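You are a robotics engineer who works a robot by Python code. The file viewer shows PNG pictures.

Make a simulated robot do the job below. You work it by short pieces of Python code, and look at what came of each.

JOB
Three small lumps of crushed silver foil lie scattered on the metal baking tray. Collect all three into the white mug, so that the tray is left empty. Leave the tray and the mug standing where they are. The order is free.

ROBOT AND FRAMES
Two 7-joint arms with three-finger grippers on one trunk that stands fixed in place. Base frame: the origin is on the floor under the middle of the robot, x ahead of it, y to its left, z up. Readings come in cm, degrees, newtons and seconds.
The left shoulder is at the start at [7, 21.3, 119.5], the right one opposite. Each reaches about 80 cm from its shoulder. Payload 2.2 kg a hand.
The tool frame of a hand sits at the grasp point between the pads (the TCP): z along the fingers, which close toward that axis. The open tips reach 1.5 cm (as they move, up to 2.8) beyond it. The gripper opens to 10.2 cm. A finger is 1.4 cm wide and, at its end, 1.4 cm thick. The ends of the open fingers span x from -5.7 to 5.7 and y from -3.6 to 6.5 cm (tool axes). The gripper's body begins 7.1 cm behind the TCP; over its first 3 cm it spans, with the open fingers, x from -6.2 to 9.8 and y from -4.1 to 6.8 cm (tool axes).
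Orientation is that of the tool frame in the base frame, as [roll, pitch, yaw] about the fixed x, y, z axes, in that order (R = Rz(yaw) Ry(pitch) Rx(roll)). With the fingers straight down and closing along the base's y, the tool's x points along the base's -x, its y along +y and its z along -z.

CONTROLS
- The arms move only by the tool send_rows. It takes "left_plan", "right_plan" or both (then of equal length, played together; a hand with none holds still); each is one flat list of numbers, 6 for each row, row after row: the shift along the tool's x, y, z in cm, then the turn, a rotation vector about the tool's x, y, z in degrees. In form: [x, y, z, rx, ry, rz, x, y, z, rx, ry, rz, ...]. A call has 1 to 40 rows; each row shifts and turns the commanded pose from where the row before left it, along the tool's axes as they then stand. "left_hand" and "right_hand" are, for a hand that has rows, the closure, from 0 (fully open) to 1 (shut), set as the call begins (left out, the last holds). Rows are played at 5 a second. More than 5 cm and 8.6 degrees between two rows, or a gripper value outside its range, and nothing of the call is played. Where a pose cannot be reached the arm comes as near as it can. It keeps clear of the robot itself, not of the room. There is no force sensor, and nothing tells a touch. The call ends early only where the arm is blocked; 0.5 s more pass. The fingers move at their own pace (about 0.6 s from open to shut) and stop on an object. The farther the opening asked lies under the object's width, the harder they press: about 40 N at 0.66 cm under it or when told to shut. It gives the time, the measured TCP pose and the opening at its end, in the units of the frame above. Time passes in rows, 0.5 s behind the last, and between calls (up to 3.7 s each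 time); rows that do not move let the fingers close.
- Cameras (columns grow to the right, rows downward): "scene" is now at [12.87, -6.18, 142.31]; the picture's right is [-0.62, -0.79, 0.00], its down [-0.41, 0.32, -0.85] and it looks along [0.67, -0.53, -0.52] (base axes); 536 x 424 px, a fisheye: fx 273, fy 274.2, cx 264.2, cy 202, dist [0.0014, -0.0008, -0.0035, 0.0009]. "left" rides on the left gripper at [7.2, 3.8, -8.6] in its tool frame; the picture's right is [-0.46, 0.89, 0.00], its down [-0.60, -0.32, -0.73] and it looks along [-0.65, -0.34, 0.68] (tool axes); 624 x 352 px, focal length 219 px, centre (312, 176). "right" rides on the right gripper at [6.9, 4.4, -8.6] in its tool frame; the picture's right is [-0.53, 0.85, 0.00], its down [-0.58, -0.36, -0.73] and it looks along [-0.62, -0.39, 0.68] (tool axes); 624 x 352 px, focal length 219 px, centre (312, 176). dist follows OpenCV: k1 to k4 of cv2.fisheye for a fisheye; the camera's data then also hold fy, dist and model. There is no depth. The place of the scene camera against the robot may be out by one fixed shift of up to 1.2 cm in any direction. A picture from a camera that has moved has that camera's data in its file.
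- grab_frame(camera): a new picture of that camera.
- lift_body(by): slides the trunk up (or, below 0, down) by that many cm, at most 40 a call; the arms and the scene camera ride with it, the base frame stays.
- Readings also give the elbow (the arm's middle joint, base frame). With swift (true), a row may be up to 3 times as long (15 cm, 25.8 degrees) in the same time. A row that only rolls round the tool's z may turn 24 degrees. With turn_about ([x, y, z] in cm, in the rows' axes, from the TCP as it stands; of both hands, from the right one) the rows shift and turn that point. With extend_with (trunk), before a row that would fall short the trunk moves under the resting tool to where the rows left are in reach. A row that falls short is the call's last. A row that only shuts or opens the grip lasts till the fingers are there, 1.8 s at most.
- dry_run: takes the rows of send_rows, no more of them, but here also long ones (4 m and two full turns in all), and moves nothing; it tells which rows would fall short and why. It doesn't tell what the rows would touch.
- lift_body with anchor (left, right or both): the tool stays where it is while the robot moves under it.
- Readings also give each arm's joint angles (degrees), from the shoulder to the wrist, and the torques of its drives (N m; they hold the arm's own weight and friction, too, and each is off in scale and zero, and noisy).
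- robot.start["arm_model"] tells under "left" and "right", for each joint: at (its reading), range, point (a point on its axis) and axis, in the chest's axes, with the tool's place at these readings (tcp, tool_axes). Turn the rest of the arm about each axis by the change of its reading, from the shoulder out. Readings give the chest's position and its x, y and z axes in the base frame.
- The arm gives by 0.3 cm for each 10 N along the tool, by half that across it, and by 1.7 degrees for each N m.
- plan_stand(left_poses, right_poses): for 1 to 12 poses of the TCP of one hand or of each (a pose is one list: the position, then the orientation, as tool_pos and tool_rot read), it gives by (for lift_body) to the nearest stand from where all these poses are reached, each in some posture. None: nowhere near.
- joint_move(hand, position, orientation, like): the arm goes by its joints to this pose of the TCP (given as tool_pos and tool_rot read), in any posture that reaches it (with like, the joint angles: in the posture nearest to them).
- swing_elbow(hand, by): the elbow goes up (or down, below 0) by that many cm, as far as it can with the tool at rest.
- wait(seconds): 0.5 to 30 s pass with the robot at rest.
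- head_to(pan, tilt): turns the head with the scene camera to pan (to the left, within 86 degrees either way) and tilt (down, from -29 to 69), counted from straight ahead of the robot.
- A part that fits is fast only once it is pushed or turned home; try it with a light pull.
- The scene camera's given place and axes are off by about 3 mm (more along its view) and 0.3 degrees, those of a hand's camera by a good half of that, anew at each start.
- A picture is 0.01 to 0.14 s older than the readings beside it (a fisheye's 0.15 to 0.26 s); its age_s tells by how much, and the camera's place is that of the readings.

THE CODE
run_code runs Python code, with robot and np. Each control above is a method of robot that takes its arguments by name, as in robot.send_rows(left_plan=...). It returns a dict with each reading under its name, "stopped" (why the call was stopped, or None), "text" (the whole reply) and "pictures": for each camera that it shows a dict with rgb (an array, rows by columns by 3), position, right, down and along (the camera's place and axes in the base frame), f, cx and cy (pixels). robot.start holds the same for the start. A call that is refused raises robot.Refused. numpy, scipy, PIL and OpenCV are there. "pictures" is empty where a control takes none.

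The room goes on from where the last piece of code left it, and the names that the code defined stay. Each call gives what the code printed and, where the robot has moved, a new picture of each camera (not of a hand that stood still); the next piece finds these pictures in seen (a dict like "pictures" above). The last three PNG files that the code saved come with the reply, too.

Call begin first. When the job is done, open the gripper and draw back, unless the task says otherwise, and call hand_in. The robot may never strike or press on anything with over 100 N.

Request:
begin()

```text
The code runs in /workdir/runs/start0.
clock: 0.0
left_tool_pos: [46.99, -8.05, 116.56]
left_tool_rot: [-180.0, 0.0, -179.9]
left_gripper_width: 10.0
left_joint angles: [112.8, -4.6, -86.7, 60.8, -70.4, 102.0, -111.8]
left_joint torques: [15.03, 2.96, 5.7, -1.54, 0.11, 0.01, -0.02]
left_elbow: [34.55, 16.15, 131.41]
right_tool_pos: [32.34, -36.71, 111.4]
right_tool_rot: [180.0, 0.0, 180.0]
right_gripper_width: 9.93
right_joint angles: [72.6, 85.0, -43.0, 124.0, -73.6, 115.2, -137.9]
right_joint torques: [6.53, 3.27, 5.99, -1.61, 0.01, -0.03, -0.02]
right_elbow: [12.01, -51.33, 120.07]
trunk travel left (down, up): [-73.2, 20.8]
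chest position: [-0.08, 0.0, 119.56]
chest axes: [[1.0, -0.0002, 0.0], [0.0002, 1.0, 0.0], [0.0, 0.0, 1.0]]
head pan, tilt: [-38.2, 31.4]
at 0 s; pictures: scene, right, left
```

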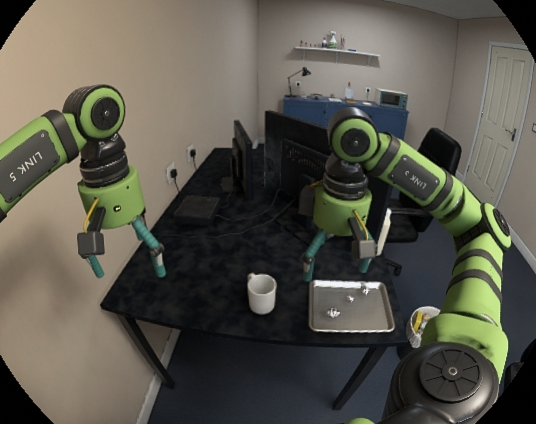

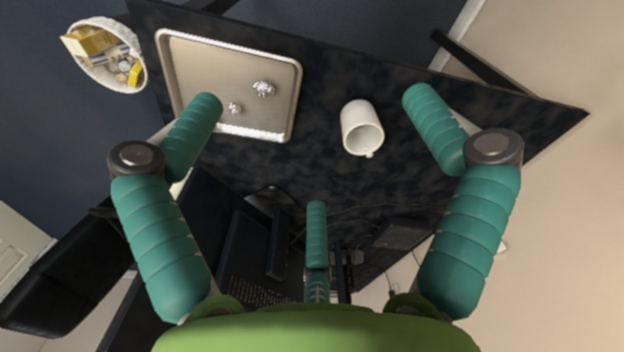

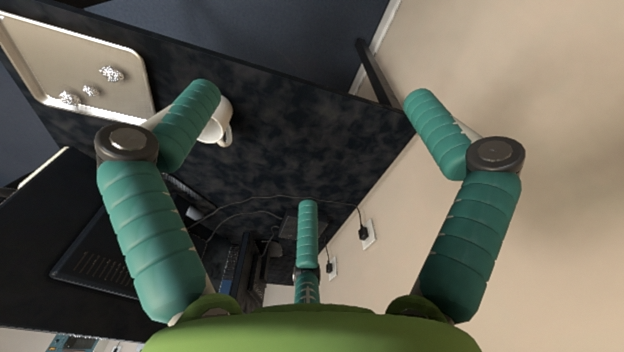

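```python
from PIL import Image
import cv2
s=robot.start
print(s.keys())
for k,p in s['pictures'].items():
    print(k,{a:(b if a!='rgb' else b.shape) for a,b in p.items()})
print(s['arm_model'])
def big(p,name,box=None,sc=3):
    im=Image.fromarray(p['rgb'])
    if box: im=im.crop(box)
    im=im.resize((im.width*sc,im.height*sc),Image.LANCZOS); im.save(name)
big(s['pictures']['scene'],'a.png',(230,250,410,350),6)
big(s['pictures']['right'],'b.png',(140,10,400,170),4)
big(s['pictures']['left'],'c.png',(0,0,260,160),4)
```

```text
dict_keys(['stopped', 'text', 'clock', 'left_tool_pos', 'left_tool_rot', 'left_gripper_width', 'left_joint angles', 'left_joint torques', 'left_elbow', 'right_tool_pos', 'right_tool_rot', 'right_gripper_width', 'right_joint angles', 'right_joint torques', 'right_elbow', 'trunk travel left (down, up)', 'chest position', 'chest axes', 'head pan, tilt', 'pictures', 'arm_model'])
scene {'position': array([ 12.87,  -6.18, 142.31]), 'right': array([-0.618 , -0.7862,  0.    ]), 'down': array([-0.4092,  0.3216, -0.8539]), 'along': array([ 0.6713, -0.5277, -0.5204]), 'f': 273.0, 'cx': 264.2, 'cy': 202.0, 'fy': 274.2, 'dist': array([ 0.0014, -0.0008, -0.0035,  0.0009]), 'model': 'fisheye', 'age_s': 0.184, 'rgb': (424, 536, 3)}
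right {'position': array([ 25.41, -32.32, 120.15]), 'right': array([ 0.5344,  0.8453, -0.0009]), 'down': array([ 0.5768, -0.3638,  0.7315]), 'along': array([ 0.6179, -0.3914, -0.6819]), 'f': 218.6, 'cx': 312.0, 'cy': 176.0, 'age_s': 0.087, 'rgb': (352, 624, 3)}
left {'position': array([ 39.87,  -4.27, 125.16]), 'right': array([4.655e-01, 8.851e-01, 2.000e-04]), 'down': array([ 0.6034, -0.3176,  0.7314]), 'along': array([ 0.6474, -0.3404, -0.6819]), 'f': 218.6, 'cx': 312.0, 'cy': 176.0, 'age_s': 0.108, 'rgb': (352, 624, 3)}
{'left': {'at': [112.84, -4.59, -86.74, 60.82, -70.43, 102.0, -111.83], 'range': [[-66.0, 170.0], [-23.0, 147.0], [-147.0, 147.0], [2.0, 144.0], [-164.0, 164.0], [-115.0, 115.0], [-172.0, 172.0]], 'point': [[7.0, 14.62, 0.0], [7.0, 21.33, 0.0], [15.31, 20.6, 3.5], [34.43, 16.06, 11.73], [40.12, 9.16, 14.52], [47.02, -8.02, 18.44], [47.01, -8.02, 12.94]], 'axis': [[0.0, -1.0, 0.0], [-0.3882, 0.0, 0.9216], [-0.9186, 0.0799, -0.3869], [0.3833, -0.0567, -0.9219], [-0.3644, 0.9078, -0.2074], [0.928, 0.3725, -0.0004], [0.0006, -0.0004, 1.0]], 'slides': [False, False, False, False, False, False, False], 'tcp': [47.0, -8.02, -2.91], 'tool_axes': [[-1.0, -0.0007, 0.0006], [-0.0007, 1.0, 0.0004], [-0.0006, 0.0004, -1.0]]}, 'right': {'at': [72.64, 85.03, -42.99, 124.0, -73.59, 115.16, -137.95], 'range': [[-66.0, 170.0], [-23.0, 147.0], [-147.0, 147.0], [2.0, 144.0], [-164.0, 164.0], [-115.0, 115.0], [-172.0, 172.0]], 'point': [[7.0, -14.62, 0.0], [7.0, -21.33, 0.0], [7.75, -30.34, -0.23], [11.98, -51.21, 0.64], [19.56, -48.08, 5.17], [32.29, -36.61, 13.22], [32.29, -36.61, 7.72]], 'axis': [[0.0, -1.0, 0.0], [-0.2984, 0.0, -0.9545], [0.0827, -0.9962, -0.0259], [-0.4921, -0.0634, 0.8682], [0.6722, 0.606, 0.4253], [-0.6696, 0.7427, 0.0], [0.0, 0.0001, -1.0]], 'slides':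 [False, False, False, False, False, False, False], 'tcp': [32.29, -36.61, -8.13], 'tool_axes': [[-1.0, 0.0003, 0.0], [0.0003, 1.0, 0.0001], [0.0, 0.0001, -1.0]]}}
at 0 s; pictures: a.png, b.png, c.png
```

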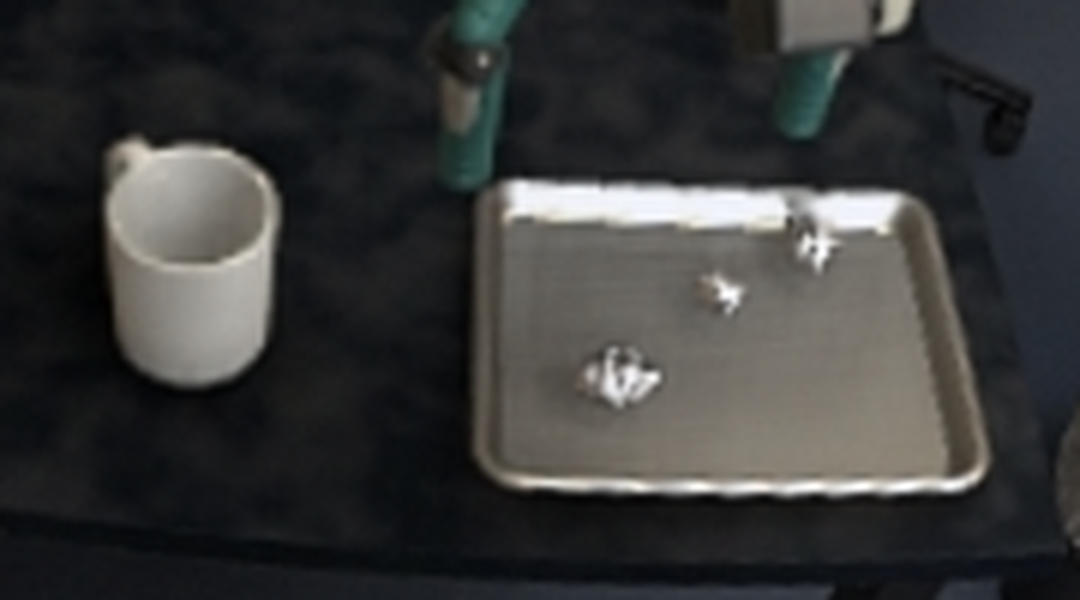

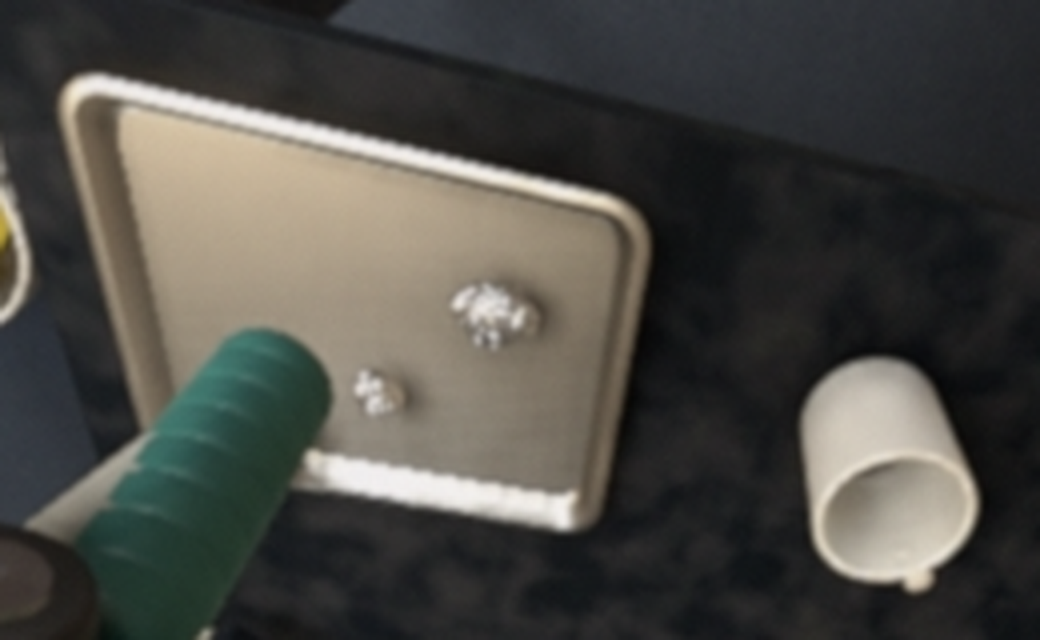

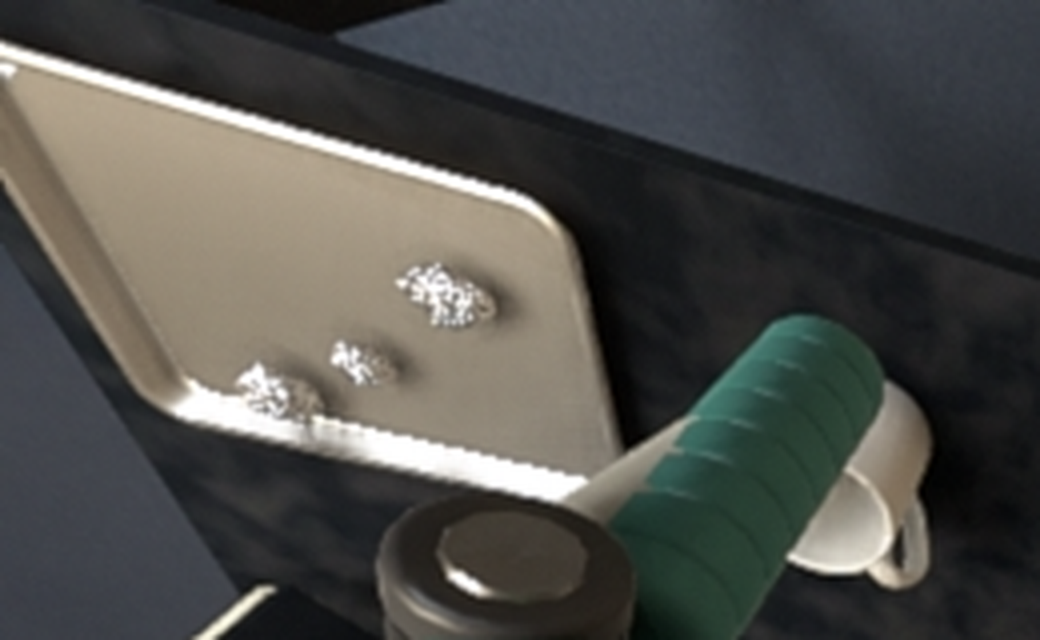

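```python
from scipy.spatial.transform import Rotation as Rot
def ray(p,u,v):
    if p.get('model')=='fisheye':
        K=np.array([[p['f'],0,p['cx']],[0,p['fy'],p['cy']],[0,0,1.]])
        x,y=cv2.fisheye.undistortPoints(np.array([[[u,v]]],float),K,np.array(p['dist'],float))[0,0]
    else:
        x,y=(u-p['cx'])/p['f'],(v-p['cy'])/p['f']
    d=np.array(p['along'])+x*np.array(p['right'])+y*np.array(p['down'])
    return np.array(p['position'],float),d/np.linalg.norm(d)
def proj(p,X):
    d=np.array(X,float)-p['position']; x,y,z=d@p['right'],d@p['down'],d@p['along']
    if p.get('model')=='fisheye':
        r=np.hypot(x,y); t=np.arctan2(r,z); k=p['dist']; td=t*(1+k[0]*t**2+k[1]*t**4+k[2]*t**6+k[3]*t**8)
        return np.array([p['cx']+p['f']*td*x/r,p['cy']+p['fy']*td*y/r])
    return np.array([p['cx']+p['f']*x/z,p['cy']+p['f']*y/z])
def tri(*obs):
    A=np.zeros((3,3));b=np.zeros(3);rs=[]
    for p,u,v in obs:
        o,d=ray(p,u,v);M=np.eye(3)-np.outer(d,d);A+=M;b+=M@o;rs.append((o,M))
    X=np.linalg.solve(A,b)
    return X.round(2),[round(float(np.linalg.norm(M@(X-o))),2) for o,M in rs]
def onz(p,u,v,z):
    o,d=ray(p,u,v);return (o+d*(z-o[2])/d[2]).round(2)
P0=s['pictures'];S,R,L=P0['scene'],P0['right'],P0['left']
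def a(u,v):return (S,230+u/6-.5,250+v/6-.5)
def b(u,v):return (R,140+u/4-.5,10+v/4-.5)
def c(u,v):return (L,u/4-.5,v/4-.5)
print('A',tri(a(620,378),b(492,313),c(446,296)))
print('B',tri(a(722,293),b(377,392),c(362,363)))
print('C',tri(a(812,243),c(277,392)))
print('mug rim',tri(a(192,205),b(895,517)))
print('tray corner near-left',tri(a(485,478),b(640,208),c(552,208)))
print('tray corner far-right',tri(a(920,197),c(150,400)))
print('tray corner far-left',tri(a(490,188),b(590,525)))
print('tray corner near-right',tri(a(980,482),b(68,82)))
```

```text
A (array([ 36.93, -51.2 ,  76.81]), [0.76, 0.44, 0.35])
B (array([ 36.83, -59.13,  77.07]), [0.82, 0.54, 0.3])
C (array([ 35.3 , -64.23,  77.88]), [0.46, 0.46])
mug rim (array([ 55.17, -38.37,  82.65]), [0.18, 0.18])
tray corner near-left (array([ 37.02, -42.09,  76.7 ]), [0.68, 0.39, 0.33])
tray corner far-right (array([ 32.41, -70.29,  78.8 ]), [0.22, 0.22])
tray corner far-left (array([ 52.64, -57.75,  72.6 ]), [0.3, 0.3])
tray corner near-right (array([ 19.85, -61.61,  73.5 ]), [0.58, 0.58])
at 0 s; pictures: none, as the robot has not moved
```

```python
big(S,'a.png',(250,90,450,290),5)
big(R,'b.png',(60,100,360,352),4)
big(L,'c.png',(0,100,260,352),4)
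for n,pp in [('nl',a(485,478)),('fr',a(920,197)),('fl',a(490,188)),('nr',a(980,482))]: print(n,onz(*pp,77))
for n,pp in [('nl',b(640,208)),('fl',b(590,525)),('nr',b(68,82))]: print(n,onz(*pp,77))
for yaw in (180,150,120,90,-150,-120):
    print(yaw,robot.plan_stand(right_poses=[[37,-51,78,180,0,yaw],[35,-64,78,180,0,yaw],[55,-38,88,180,0,yaw],[55,-38,98,180,0,yaw],[35,-60,98,180,0,yaw]])['text'])
```

```text
nl [ 36.93 -41.17  77.  ]
fr [ 32.8  -71.84  77.  ]
fl [ 49.81 -54.37  77.  ]
nr [ 19.72 -58.17  77.  ]
nl [ 36.97 -42.42  77.  ]
fl [ 50.43 -55.49  77.  ]
nr [ 19.97 -59.97  77.  ]
180 by: -10.0
150 by: -10.0
120 by: -10.0
90 by: -10.0
-150 by: -10.0
-120 by: -10.0
at 0 s; pictures: scene, a.png, b.png, c.png
```

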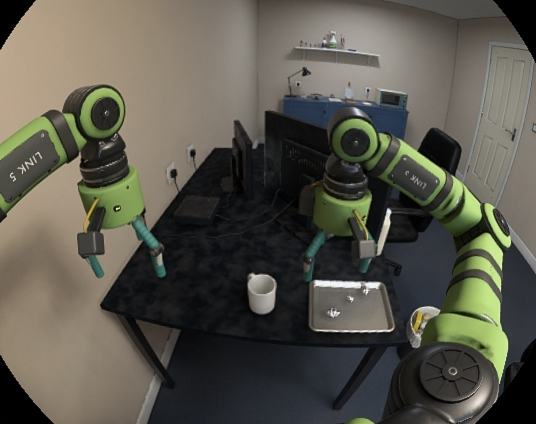

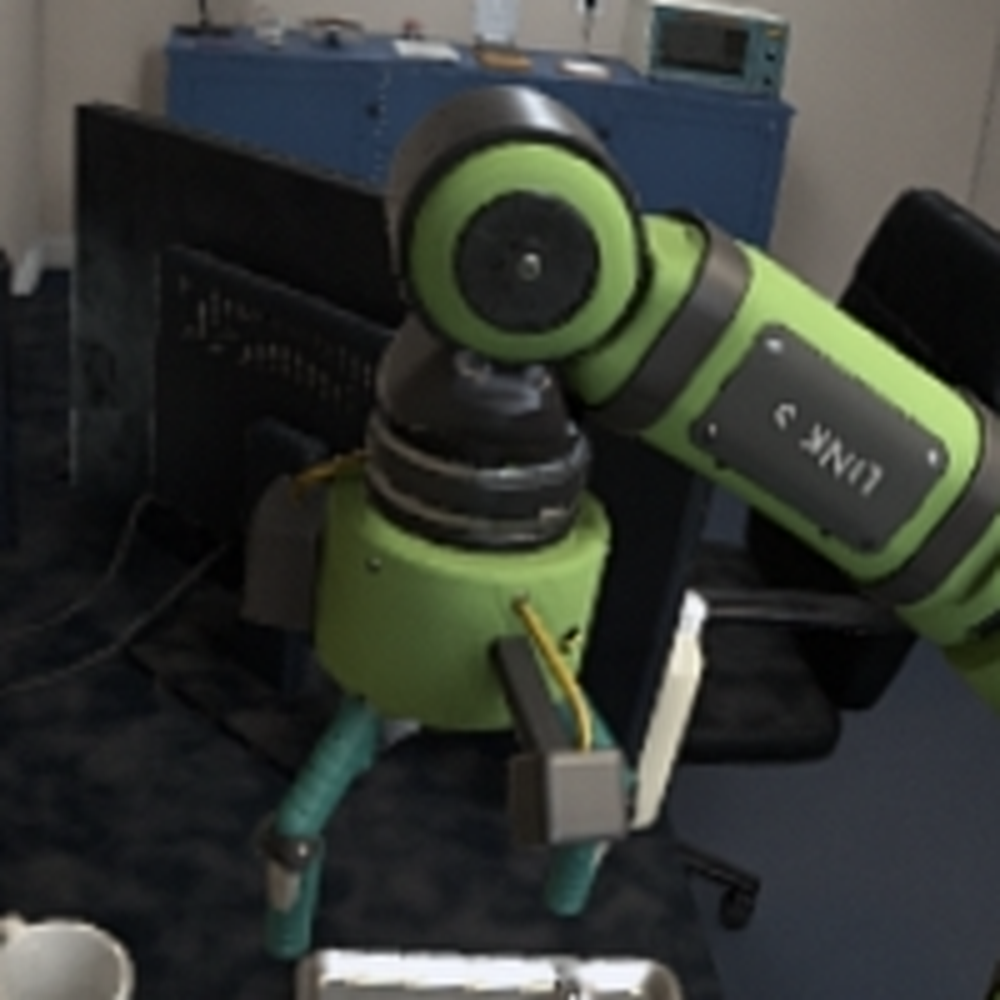

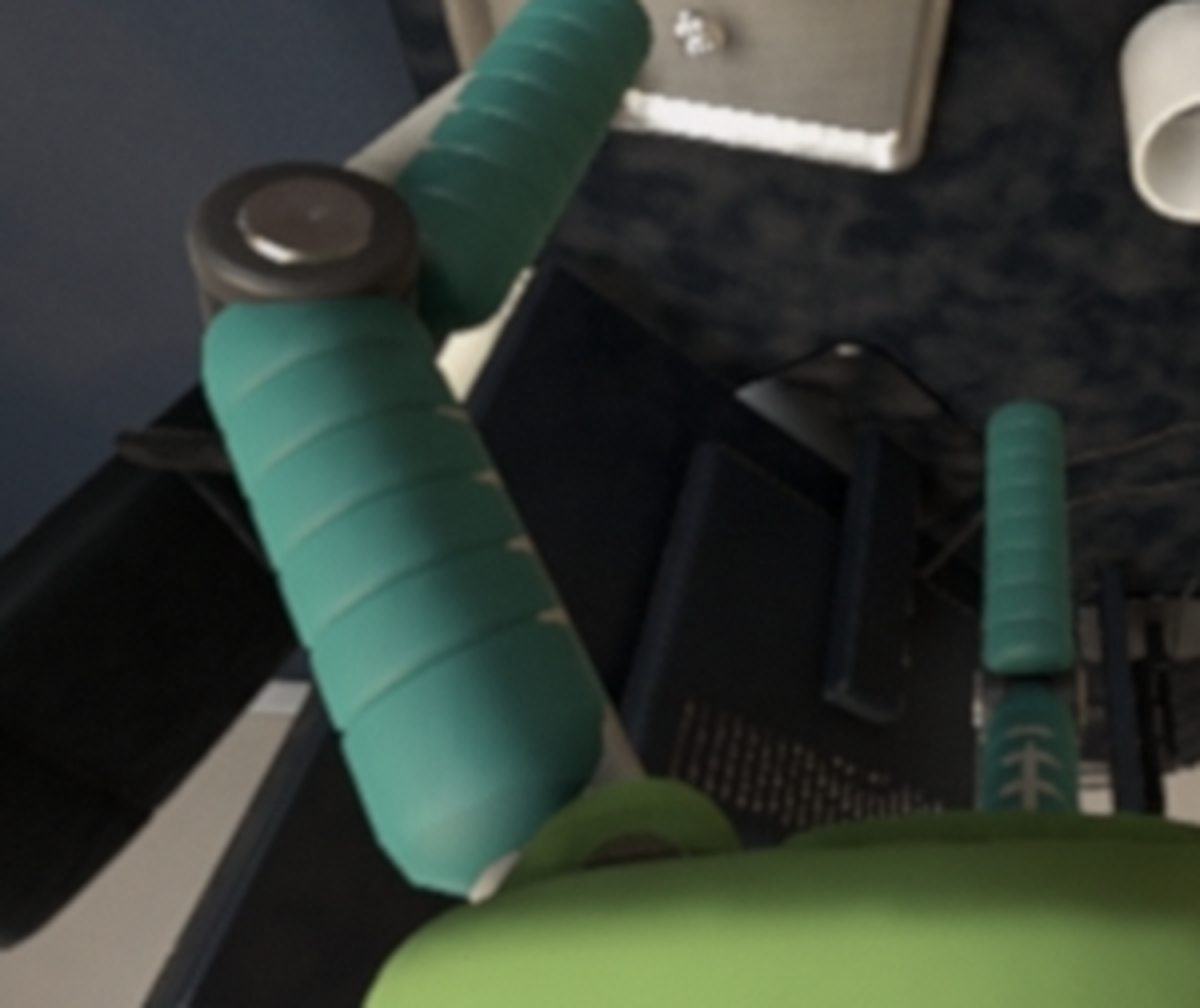

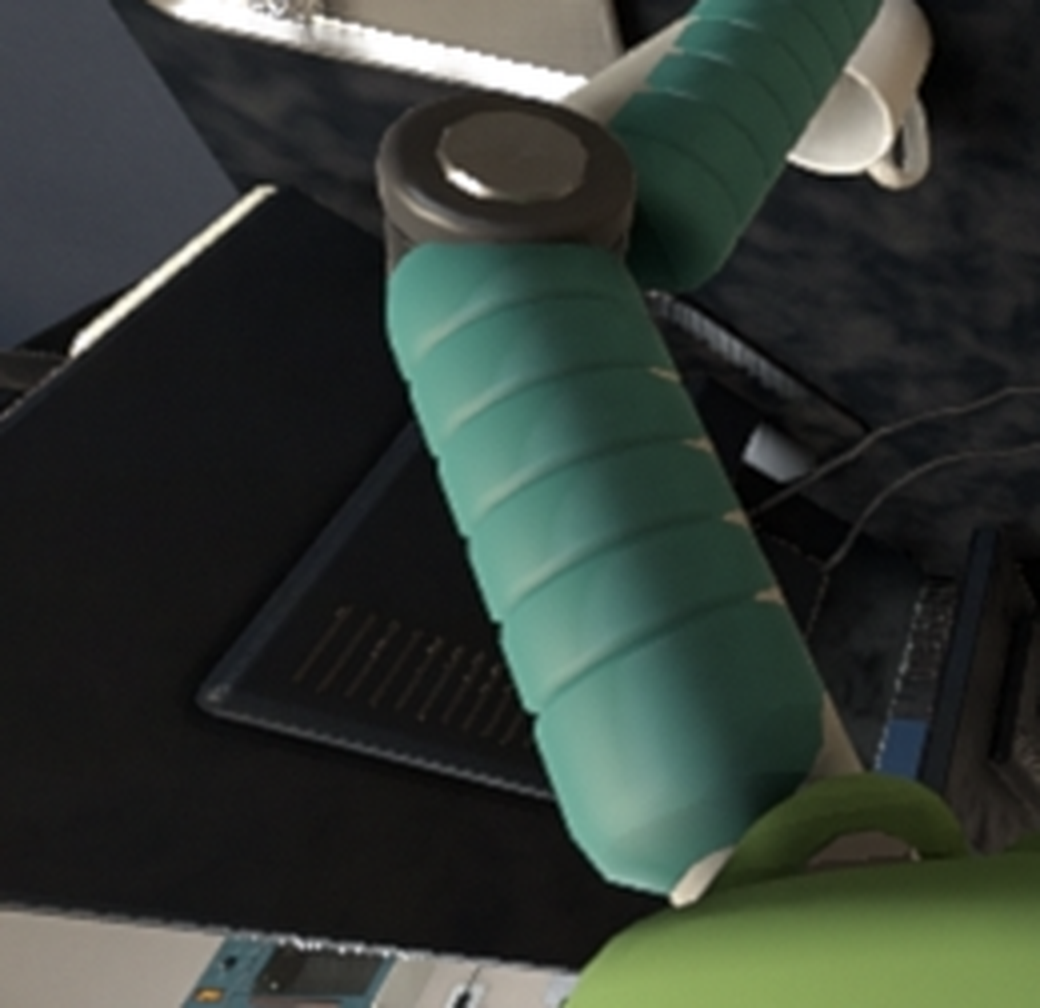

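```python
print('mon bottom',tri((S,250+642/5,90+825/5),(R,60+527/4,100+272/4),(L,265/4,100+188/4)))
print('mon mid',tri((S,250+695/5,90+595/5),(L,78/4,100+350/4)))
state={'r':s}
def pose(r=None):
    r=r or state['r']
    return np.array(r['right_tool_pos'],float),Rot.from_euler('xyz',r['right_tool_rot'],degrees=True)
def rows_to(p0,R0,p1,R1,step=2.5,ang=6):
    p1=np.array(p1,float)
    rv=(R0.inv()*R1).as_rotvec()
    n=max(1,int(np.ceil(np.linalg.norm(p1-p0)/step)),int(np.ceil(np.degrees(np.linalg.norm(rv))/ang)))
    rows=[];Rc=R0
    for i in range(n):
        rows+=list(Rc.inv().apply((p1-p0)/n))+list(np.degrees(rv/n))
        Rc=Rc*Rot.from_rotvec(rv/n)
    return [float(x) for x in rows]
def down(yaw): return Rot.from_euler('xyz',[180,0,yaw],degrees=True)
def show(r):
    print({k:r[k] for k in ('stopped','clock','right_tool_pos','right_tool_rot','right_gripper_width','right_joint angles','right_joint torques','right_elbow','chest position') if k in r})
def go(p1,R1=None,hand=None,step=2.5,ang=6,dry=False):
    p0,R0=pose()
    if R1 is None:R1=R0
    rows=rows_to(p0,R0,p1,R1,step,ang)
    if dry:
        print(robot.dry_run(right_plan=rows)['text']);return
    kw={} if hand is None else {'right_hand':hand}
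    r=robot.send_rows(right_plan=rows,**kw);state['r']=r;show(r);return r
go([35,-52,100],down(180),dry=True)
go([35,-62,80],down(180),dry=True)
```

```text
mon bottom (array([ 42.39, -81.95,  78.09]), [1.13, 0.92, 0.27])
mon mid (array([ 43.55, -85.49,  92.91]), [1.7, 1.7])
right hand would fall short: row 8 (row 8: joint 7 at its end (1 is at the shoulder); short by 1.1 cm and 0.0 degrees; another posture of the arm reaches the last pose; with extend_with the robot looks for a place from which the rows are in reach)
right hand would fall short: row 11, 12, 13, 14, 15, 16, 17 (row 11: joint 7 at its end (1 is at the shoulder); short by 2.6 cm and 1.0 degrees; another posture of the arm reaches the last pose; with extend_with the robot looks for a place from which the rows are in reach)
at 0 s; pictures: scene
```

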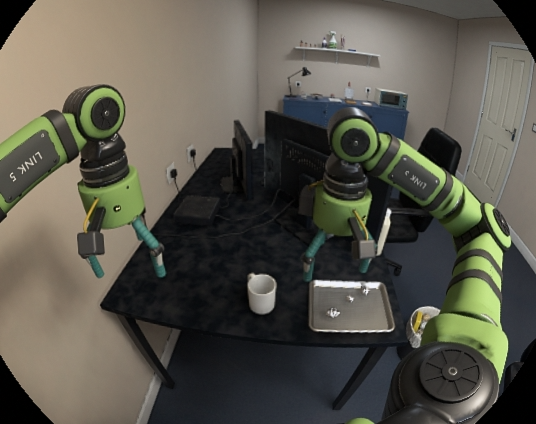

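```python
r=robot.lift_body(by=-10);state['r']=r;show(r)
for yaw in (150,120,90,60):
    p0,R0=pose()
    rows=rows_to(p0,R0,[35,-52,98],down(yaw),100,100)+rows_to(np.array([35,-52,98.]),down(yaw),[35,-64,78],down(yaw),100)+rows_to(np.array([35,-64,78.]),down(yaw),[35,-64,95],down(yaw),100)+rows_to(np.array([35,-64,95.]),down(yaw),[55,-38,90],down(yaw),100)
    print(yaw,robot.dry_run(right_plan=rows)['text'])
```

```text
{'stopped': None, 'clock': 1.8, 'right_tool_pos': [32.18, -36.63, 101.56], 'right_tool_rot': [180.0, 0.0, 180.0], 'right_gripper_width': 9.93, 'right_joint angles': [72.8, 85.0, -43.0, 124.0, -73.5, 115.3, -137.9], 'right_joint torques': [6.82, 2.85, 5.9, -1.54, 0.03, -0.06, -0.02], 'right_elbow': [11.97, -50.99, 110.14], 'chest position': [0.06, 0.03, 109.43]}
150 every row is in reach
120 every row is in reach
90 every row is in reach
60 every row is in reach
at 2 s; pictures: scene, right, left
```

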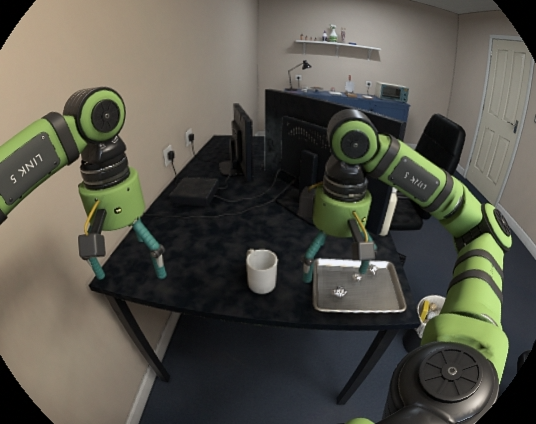

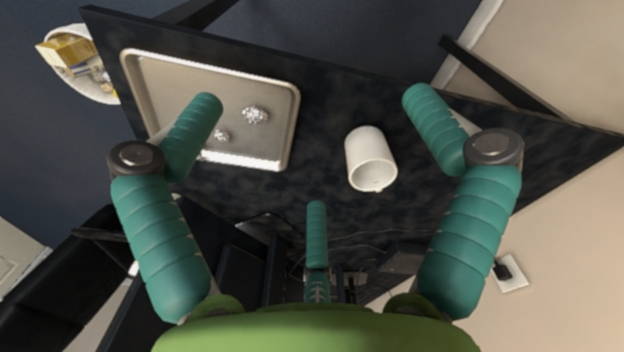

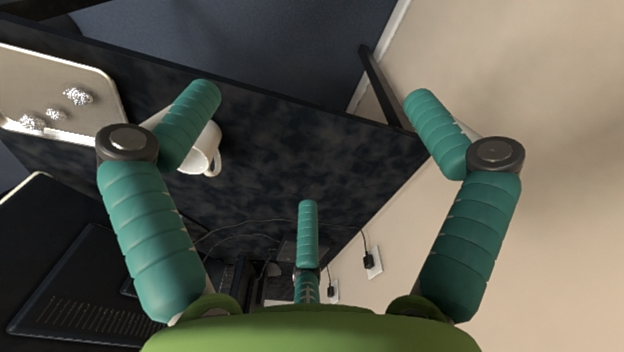

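```python
P1=dict(seen)
robot.head_to(pan=-55,tilt=42)
r=go([36,-50,92],down(125))
```

```text
{'stopped': None, 'clock': 5.5, 'right_tool_pos': [36.05, -50.04, 91.69], 'right_tool_rot': [-179.8, -0.2, 125.1], 'right_gripper_width': 9.93, 'right_joint angles': [59.0, 93.3, -53.8, 101.8, -87.0, 95.1, -115.9], 'right_joint torques': [6.35, 7.29, 7.18, -0.31, -0.02, -0.13, 0.04], 'right_elbow': [8.32, -51.33, 110.55], 'chest position': [0.04, 0.05, 109.46]}
at 5 s; pictures: scene, right
```

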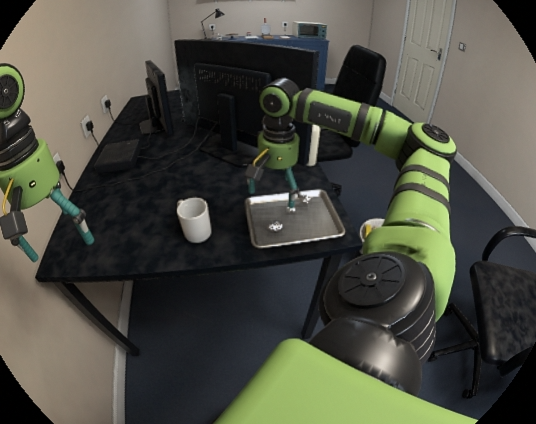

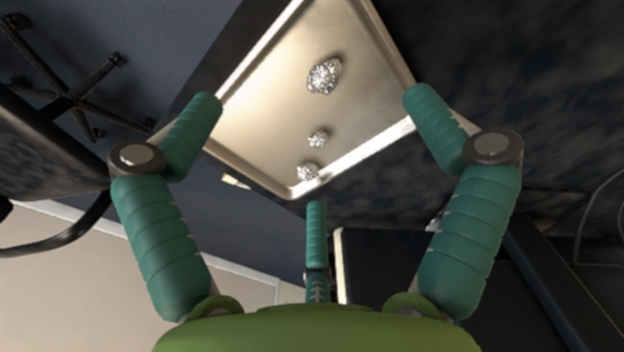

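```python
V=[seen['right']];SC=[seen['scene']]
r=go([36,-59,89],down(125));V.append(robot.grab_frame(camera='right')['pictures']['right'])
r=go([33,-57,89],down(175-10));V.append(robot.grab_frame(camera='right')['pictures']['right'])
r=go([39,-56,89],down(80));V.append(robot.grab_frame(camera='right')['pictures']['right'])
def sheet(ps,name,box=(162,0,462,220),sc=3,cols=2):
    w,h=(box[2]-box[0])*sc,(box[3]-box[1])*sc
    im=Image.new('RGB',(w*cols,h*((len(ps)+cols-1)//cols)))
    for i,p in enumerate(ps):
        im.paste(Image.fromarray(p['rgb']).crop(box).resize((w,h),Image.LANCZOS),((i%cols)*w,(i//cols)*h))
    im.save(name)
sheet(V,'a.png')
```

```text
{'stopped': None, 'clock': 6.8, 'right_tool_pos': [35.85, -59.09, 89.2], 'right_tool_rot': [179.6, 0.2, 125.1], 'right_gripper_width': 9.93, 'right_joint angles': [55.7, 92.4, -55.6, 82.3, -88.6, 89.9, -134.7], 'right_joint torques': [6.11, 8.97, 7.25, -0.27, -0.01, -0.17, 0.02], 'right_elbow': [8.46, -51.41, 110.13], 'chest position': [0.03, 0.07, 109.46]}
{'stopped': None, 'clock': 8.8, 'right_tool_pos': [33.23, -56.83, 88.89], 'right_tool_rot': [-179.7, -0.1, 164.8], 'right_gripper_width': 9.93, 'right_joint angles': [53.1, 99.5, -58.0, 93.0, -84.7, 85.3, -169.9], 'right_joint torques': [4.93, 9.41, 7.3, -0.56, 0.13, -0.08, -0.05], 'right_elbow': [5.83, -51.27, 112.17], 'chest position': [0.03, 0.05, 109.46]}
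{'stopped': None, 'clock': 12.2, 'right_tool_pos': [39.03, -56.11, 89.09], 'right_tool_rot': [-180.0, -0.2, 79.8], 'right_gripper_width': 10.01, 'right_joint angles': [54.1, 86.0, -49.8, 82.9, -92.7, 94.2, -83.9], 'right_joint torques': [8.09, 8.19, 7.53, 0.06, -0.03, -0.13, -0.02], 'right_elbow': [11.49, -51.36, 108.73], 'chest position': [0.05, 0.05, 109.46]}
at 12 s; pictures: scene, right, a.png
```

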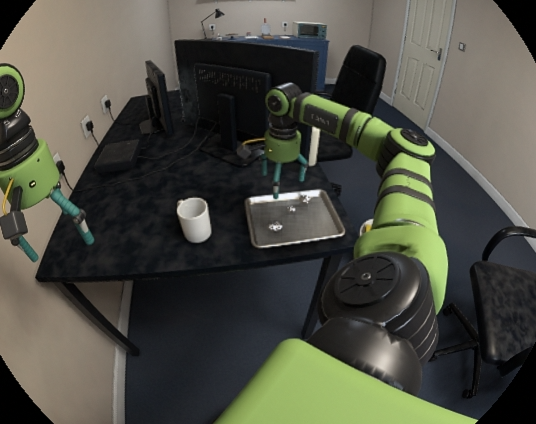

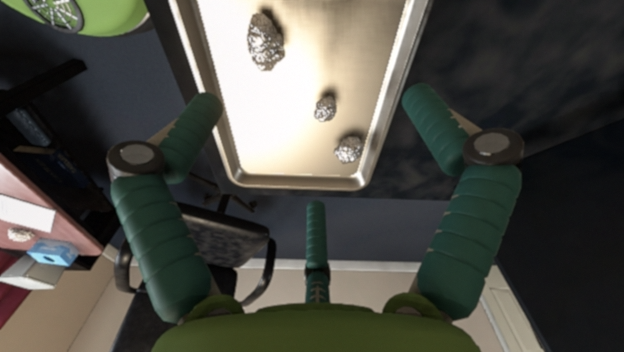

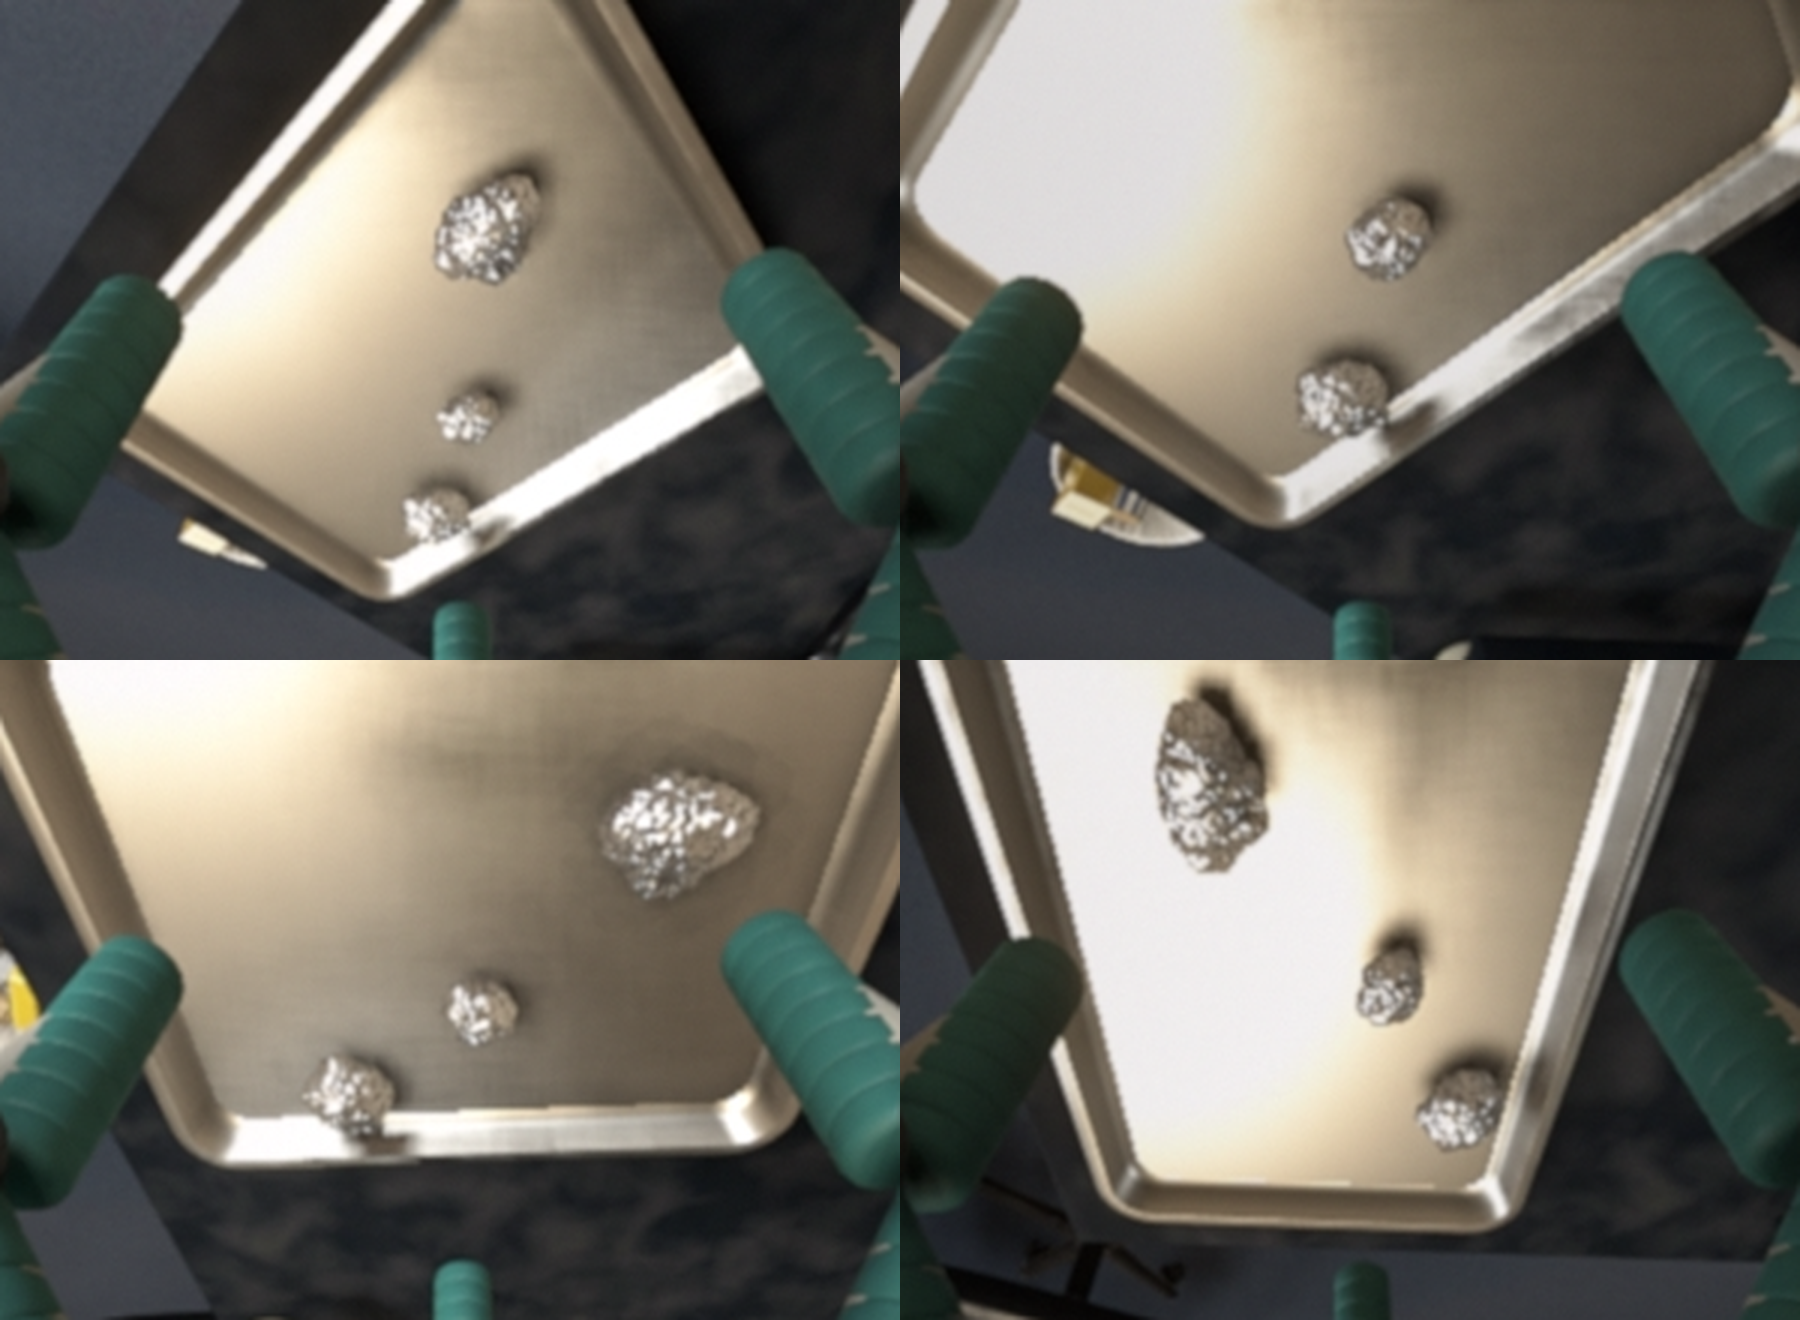

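```python
def sh(ps,u,v,box=(162,0,462,220),sc=3,cols=2):
    w,h=(box[2]-box[0])*sc,(box[3]-box[1])*sc
    i=int(v//h)*cols+int(u//w)
    return (ps[i],box[0]+(u%w)/sc-.5,box[1]+(v%h)/sc-.5)
print('A',tri(sh(V,486,228),sh(V,680,830),sh(V,1212,787)))
print('B',tri(sh(V,467,417),sh(V,1388,238),sh(V,482,1012),sh(V,1390,985)))
print('C',tri(sh(V,437,513),sh(V,1343,397),sh(V,352,1094),sh(V,1458,1107)))
print('floor corner fr',tri(sh(V,392,562),sh(V,1287,478),sh(V,232,1120),sh(V,1487,1178)))
print('rim corner fr',tri(sh(V,382,600),sh(V,1280,528),sh(V,203,1157),sh(V,1513,1220)))
print('floor corner nr',tri(sh(V,915,195),sh(V,1143,1170)))
print('floor corner fl',tri(sh(V,1785,105),sh(V,738,1093)))
for i,p in enumerate(V): print(p['position'])
for n,pts in {'wall':[(1390,410),(1600,260),(1770,125)],'wall2':[(400,1110),(700,1102)],'wall3':[(1500,1130),(1630,680)]}.items():
    print(n,[onz(*sh(V,*q),75.3) for q in pts])
```

```text
A (array([ 37.5 , -51.44,  76.23]), [0.21, 0.12, 0.15])
B (array([ 37.36, -59.66,  76.5 ]), [0.22, 0.03, 0.05, 0.15])
C (array([ 36.09, -65.66,  76.77]), [0.1, 0.08, 0.05, 0.1])
floor corner fr (array([ 33.67, -71.77,  74.94]), [0.19, 0.15, 0.09, 0.13])
rim corner fr (array([ 33.38, -73.86,  76.15]), [0.45, 0.11, 0.2, 0.2])
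floor corner nr (array([ 22.41, -59.36,  75.74]), [0.05, 0.05])
floor corner fl (array([ 49.11, -55.7 ,  74.9 ]), [0.08, 0.08])
[ 35.76 -41.82 100.36]
[ 35.59 -50.7   97.66]
[ 27.83 -50.72  97.43]
[ 44.67 -49.86  97.61]
wall [array([ 38.21, -67.26,  75.3 ]), array([ 44.92, -60.55,  75.3 ]), array([ 48.71, -56.22,  75.3 ])]
wall2 [array([ 38.7 , -66.03,  75.3 ]), array([ 47.95, -56.9 ,  75.3 ])]
wall3 [array([ 36.13, -69.02,  75.3 ]), array([ 47.77, -57.55,  75.3 ])]
at 12 s; pictures: none, as the robot has not moved
```

```python
r=go([37.5,-53,89],down(107.5))
def grip(c,n=1):
    r=robot.send_rows(right_plan=[0.]*6*n,right_hand=c);state['r']=r;return r
F=[];FW=[]
for c_ in (0.2,0.4,0.55,0.7,0.85,1.0):
    r=grip(c_,3);FW.append((c_,r['right_gripper_width']));F.append(robot.grab_frame(camera='right')['pictures']['right'])
print(FW);show(r)
sheet(F,'a.png',box=(162,30,462,250),sc=2,cols=3)
r=grip(0.4,3)
```

```text
{'stopped': None, 'clock': 13.8, 'right_tool_pos': [37.32, -52.78, 88.79], 'right_tool_rot': [179.9, 0.2, 107.6], 'right_gripper_width': 9.98, 'right_joint angles': [51.3, 91.3, -50.8, 94.4, -89.3, 90.3, -104.3], 'right_joint torques': [6.57, 9.22, 7.48, -0.25, 0.14, -0.17, -0.08], 'right_elbow': [9.24, -51.08, 110.24], 'chest position': [0.03, 0.05, 109.46]}
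[(0.2, 7.93), (0.4, 5.86), (0.55, 4.35), (0.7, 2.87), (0.85, 1.25), (1.0, 0.01)]
{'stopped': None, 'clock': 19.7, 'right_tool_pos': [37.39, -52.83, 88.84], 'right_tool_rot': [179.9, 0.2, 107.6], 'right_gripper_width': 0.01, 'right_joint angles': [51.4, 91.1, -50.7, 94.2, -89.4, 90.5, -104.3], 'right_joint torques': [6.95, 8.38, 7.8, -0.37, 0.1, -0.07, -0.04], 'right_elbow': [9.34, -51.7, 109.89], 'chest position': [0.04, 0.05, 109.46]}
at 21 s; pictures: scene, right, a.png
```

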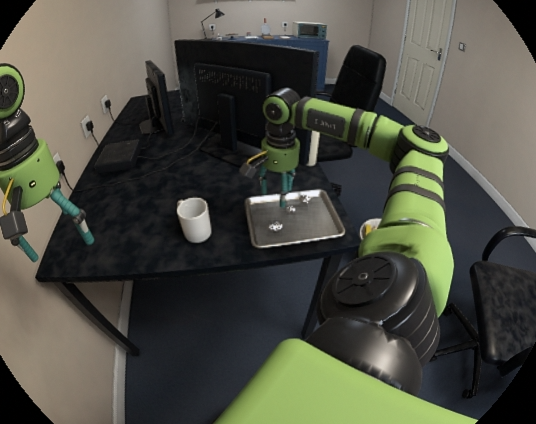

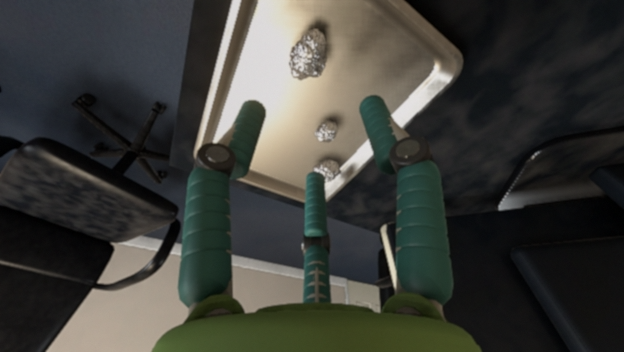

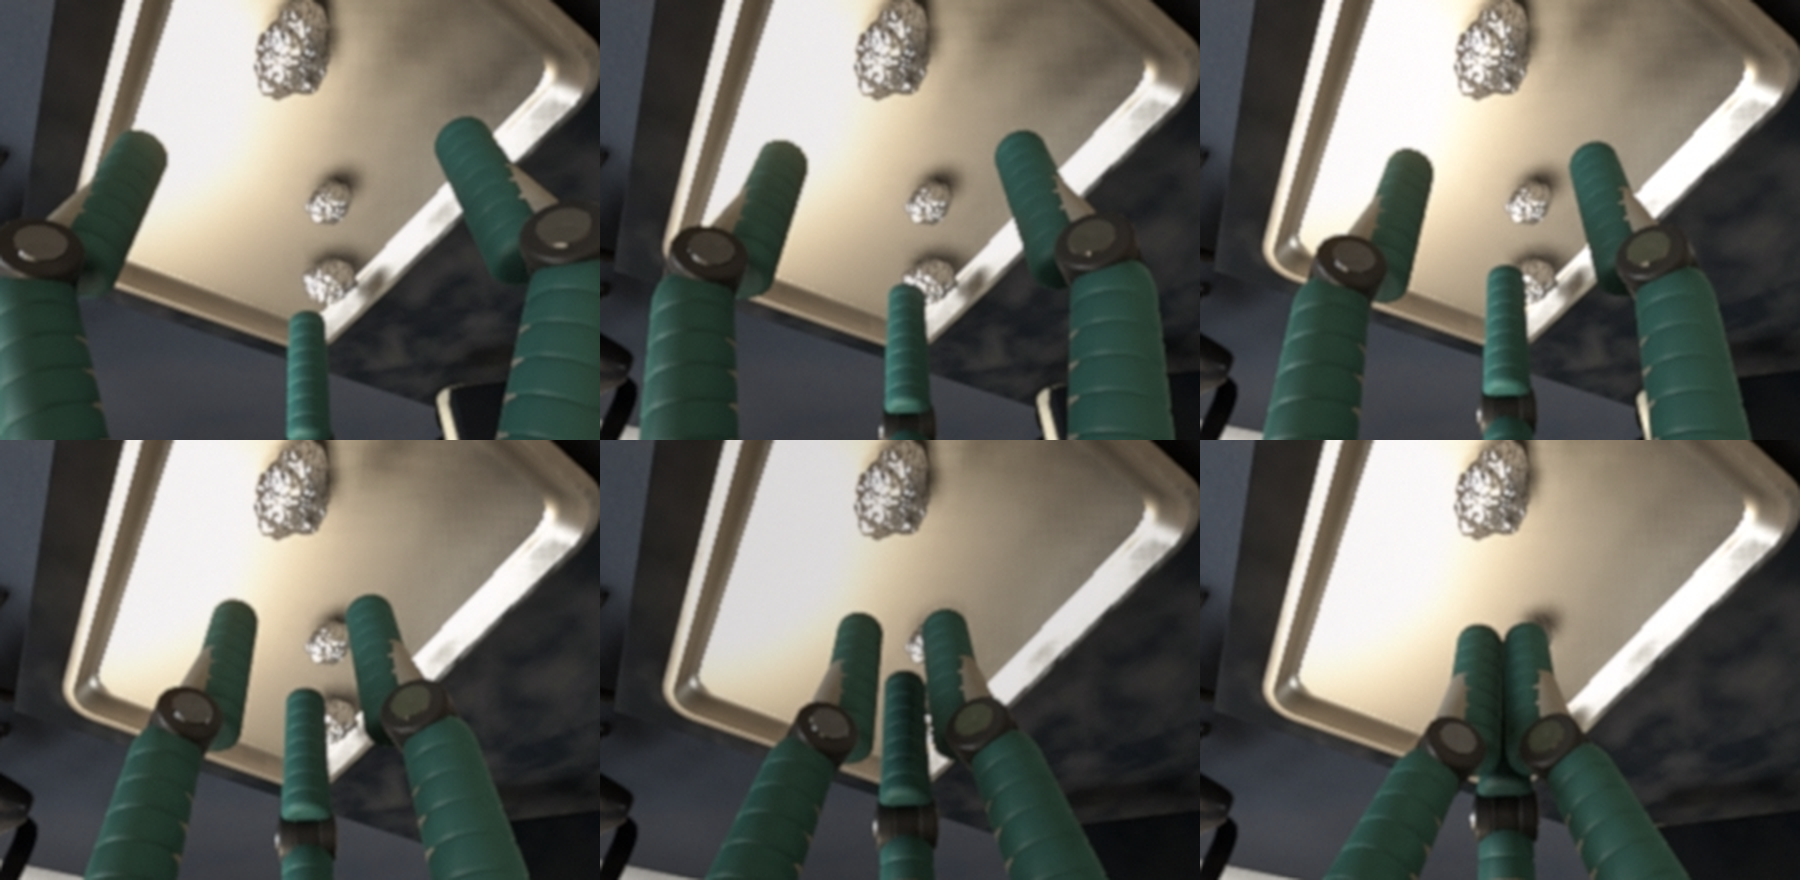

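```python
bx=dict(box=(162,30,462,250),sc=2,cols=3)
pt,Rt=pose()
def toolray(o):
    a_,d=ray(*o);return Rt.inv().apply(a_-pt),Rt.inv().apply(d)
Lt=[(143,152),(785,161),(1411,168),(236,619),(861,631),(1479,643)]
Rr=[(462,140),(1019,152),(1591,162),(370,614),(944,628),(1526,641)]
Ft=[(307,311),(906,284),(1504,266),(304,688),(903,672),None]
for i in range(6):
    out=[]
    for q,ang in ((Lt[i],-30),(Rr[i],90)):
        o,d=toolray(sh(F,*q,**bx));n=np.array([-np.sin(np.radians(ang)),np.cos(np.radians(ang)),0])
        X=o-d*(o@n)/(d@n);out.append((round(np.hypot(*X[:2]),2),round(X[2],2)))
    if Ft[i]:
        o,d=toolray(sh(F,*Ft[i],**bx));e=np.array([np.cos(np.radians(210)),np.sin(np.radians(210)),0])
        rr=FW[i][1]/2+0.3
        X=o+d*(rr-o@e)/(d@e);out.append(X.round(2))
    print(FW[i],out)
def ortho(p,c,z,half=4,sc=50):
    n=int(2*half*sc);g=(np.arange(n)+.5)/sc-half
    X=np.stack([c[0]+g[None,:]+0*g[:,None],c[1]-g[:,None]+0*g[None,:],np.full((n,n),z)],-1)-p['position']
    zz=X@p['along'];u=p['cx']+p['f']*(X@p['right'])/zz;v=p['cy']+p['f']*(X@p['down'])/zz
    im=cv2.remap(p['rgb'],u.astype('f4'),v.astype('f4'),cv2.INTER_CUBIC).copy()
    for k in range(-int(half),int(half)+1):
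        for l in range(-int(half),int(half)+1):
            cv2.circle(im,(int((k+half)*sc),int((l+half)*sc)),2 if (k or l) else 4,(255,0,0),-1)
    return im
LA,LB,LC=np.array([37.5,-51.44,76.23]),np.array([37.36,-59.66,76.5]),np.array([36.09,-65.66,76.77])
Image.fromarray(np.vstack([np.hstack([ortho(p,Lc,Lc[2],4,40) for p in V+[F[0]]]) for Lc in (LA,LB,LC)])).save('a.png')
```

```text
(0.2, 7.93) [(np.float64(4.83), np.float64(2.21)), (np.float64(5.04), np.float64(2.05)), array([-3.74, -2.05,  2.1 ])]
(0.4, 5.86) [(np.float64(3.74), np.float64(2.65)), (np.float64(3.94), np.float64(2.52)), array([-2.84, -1.54,  2.54])]
(0.55, 4.35) [(np.float64(2.99), np.float64(2.83)), (np.float64(3.11), np.float64(2.72)), array([-2.16, -1.21,  2.7 ])]
(0.7, 2.87) [(np.float64(2.19), np.float64(2.85)), (np.float64(2.45), np.float64(2.67)), array([-1.54, -0.81,  2.84])]
(0.85, 1.25) [(np.float64(1.37), np.float64(2.77)), (np.float64(1.57), np.float64(2.63)), array([-0.83, -0.42,  2.71])]
(1.0, 0.01) [(np.float64(0.74), np.float64(2.55)), (np.float64(0.93), np.float64(2.45))]
at 21 s; pictures: a.png
```

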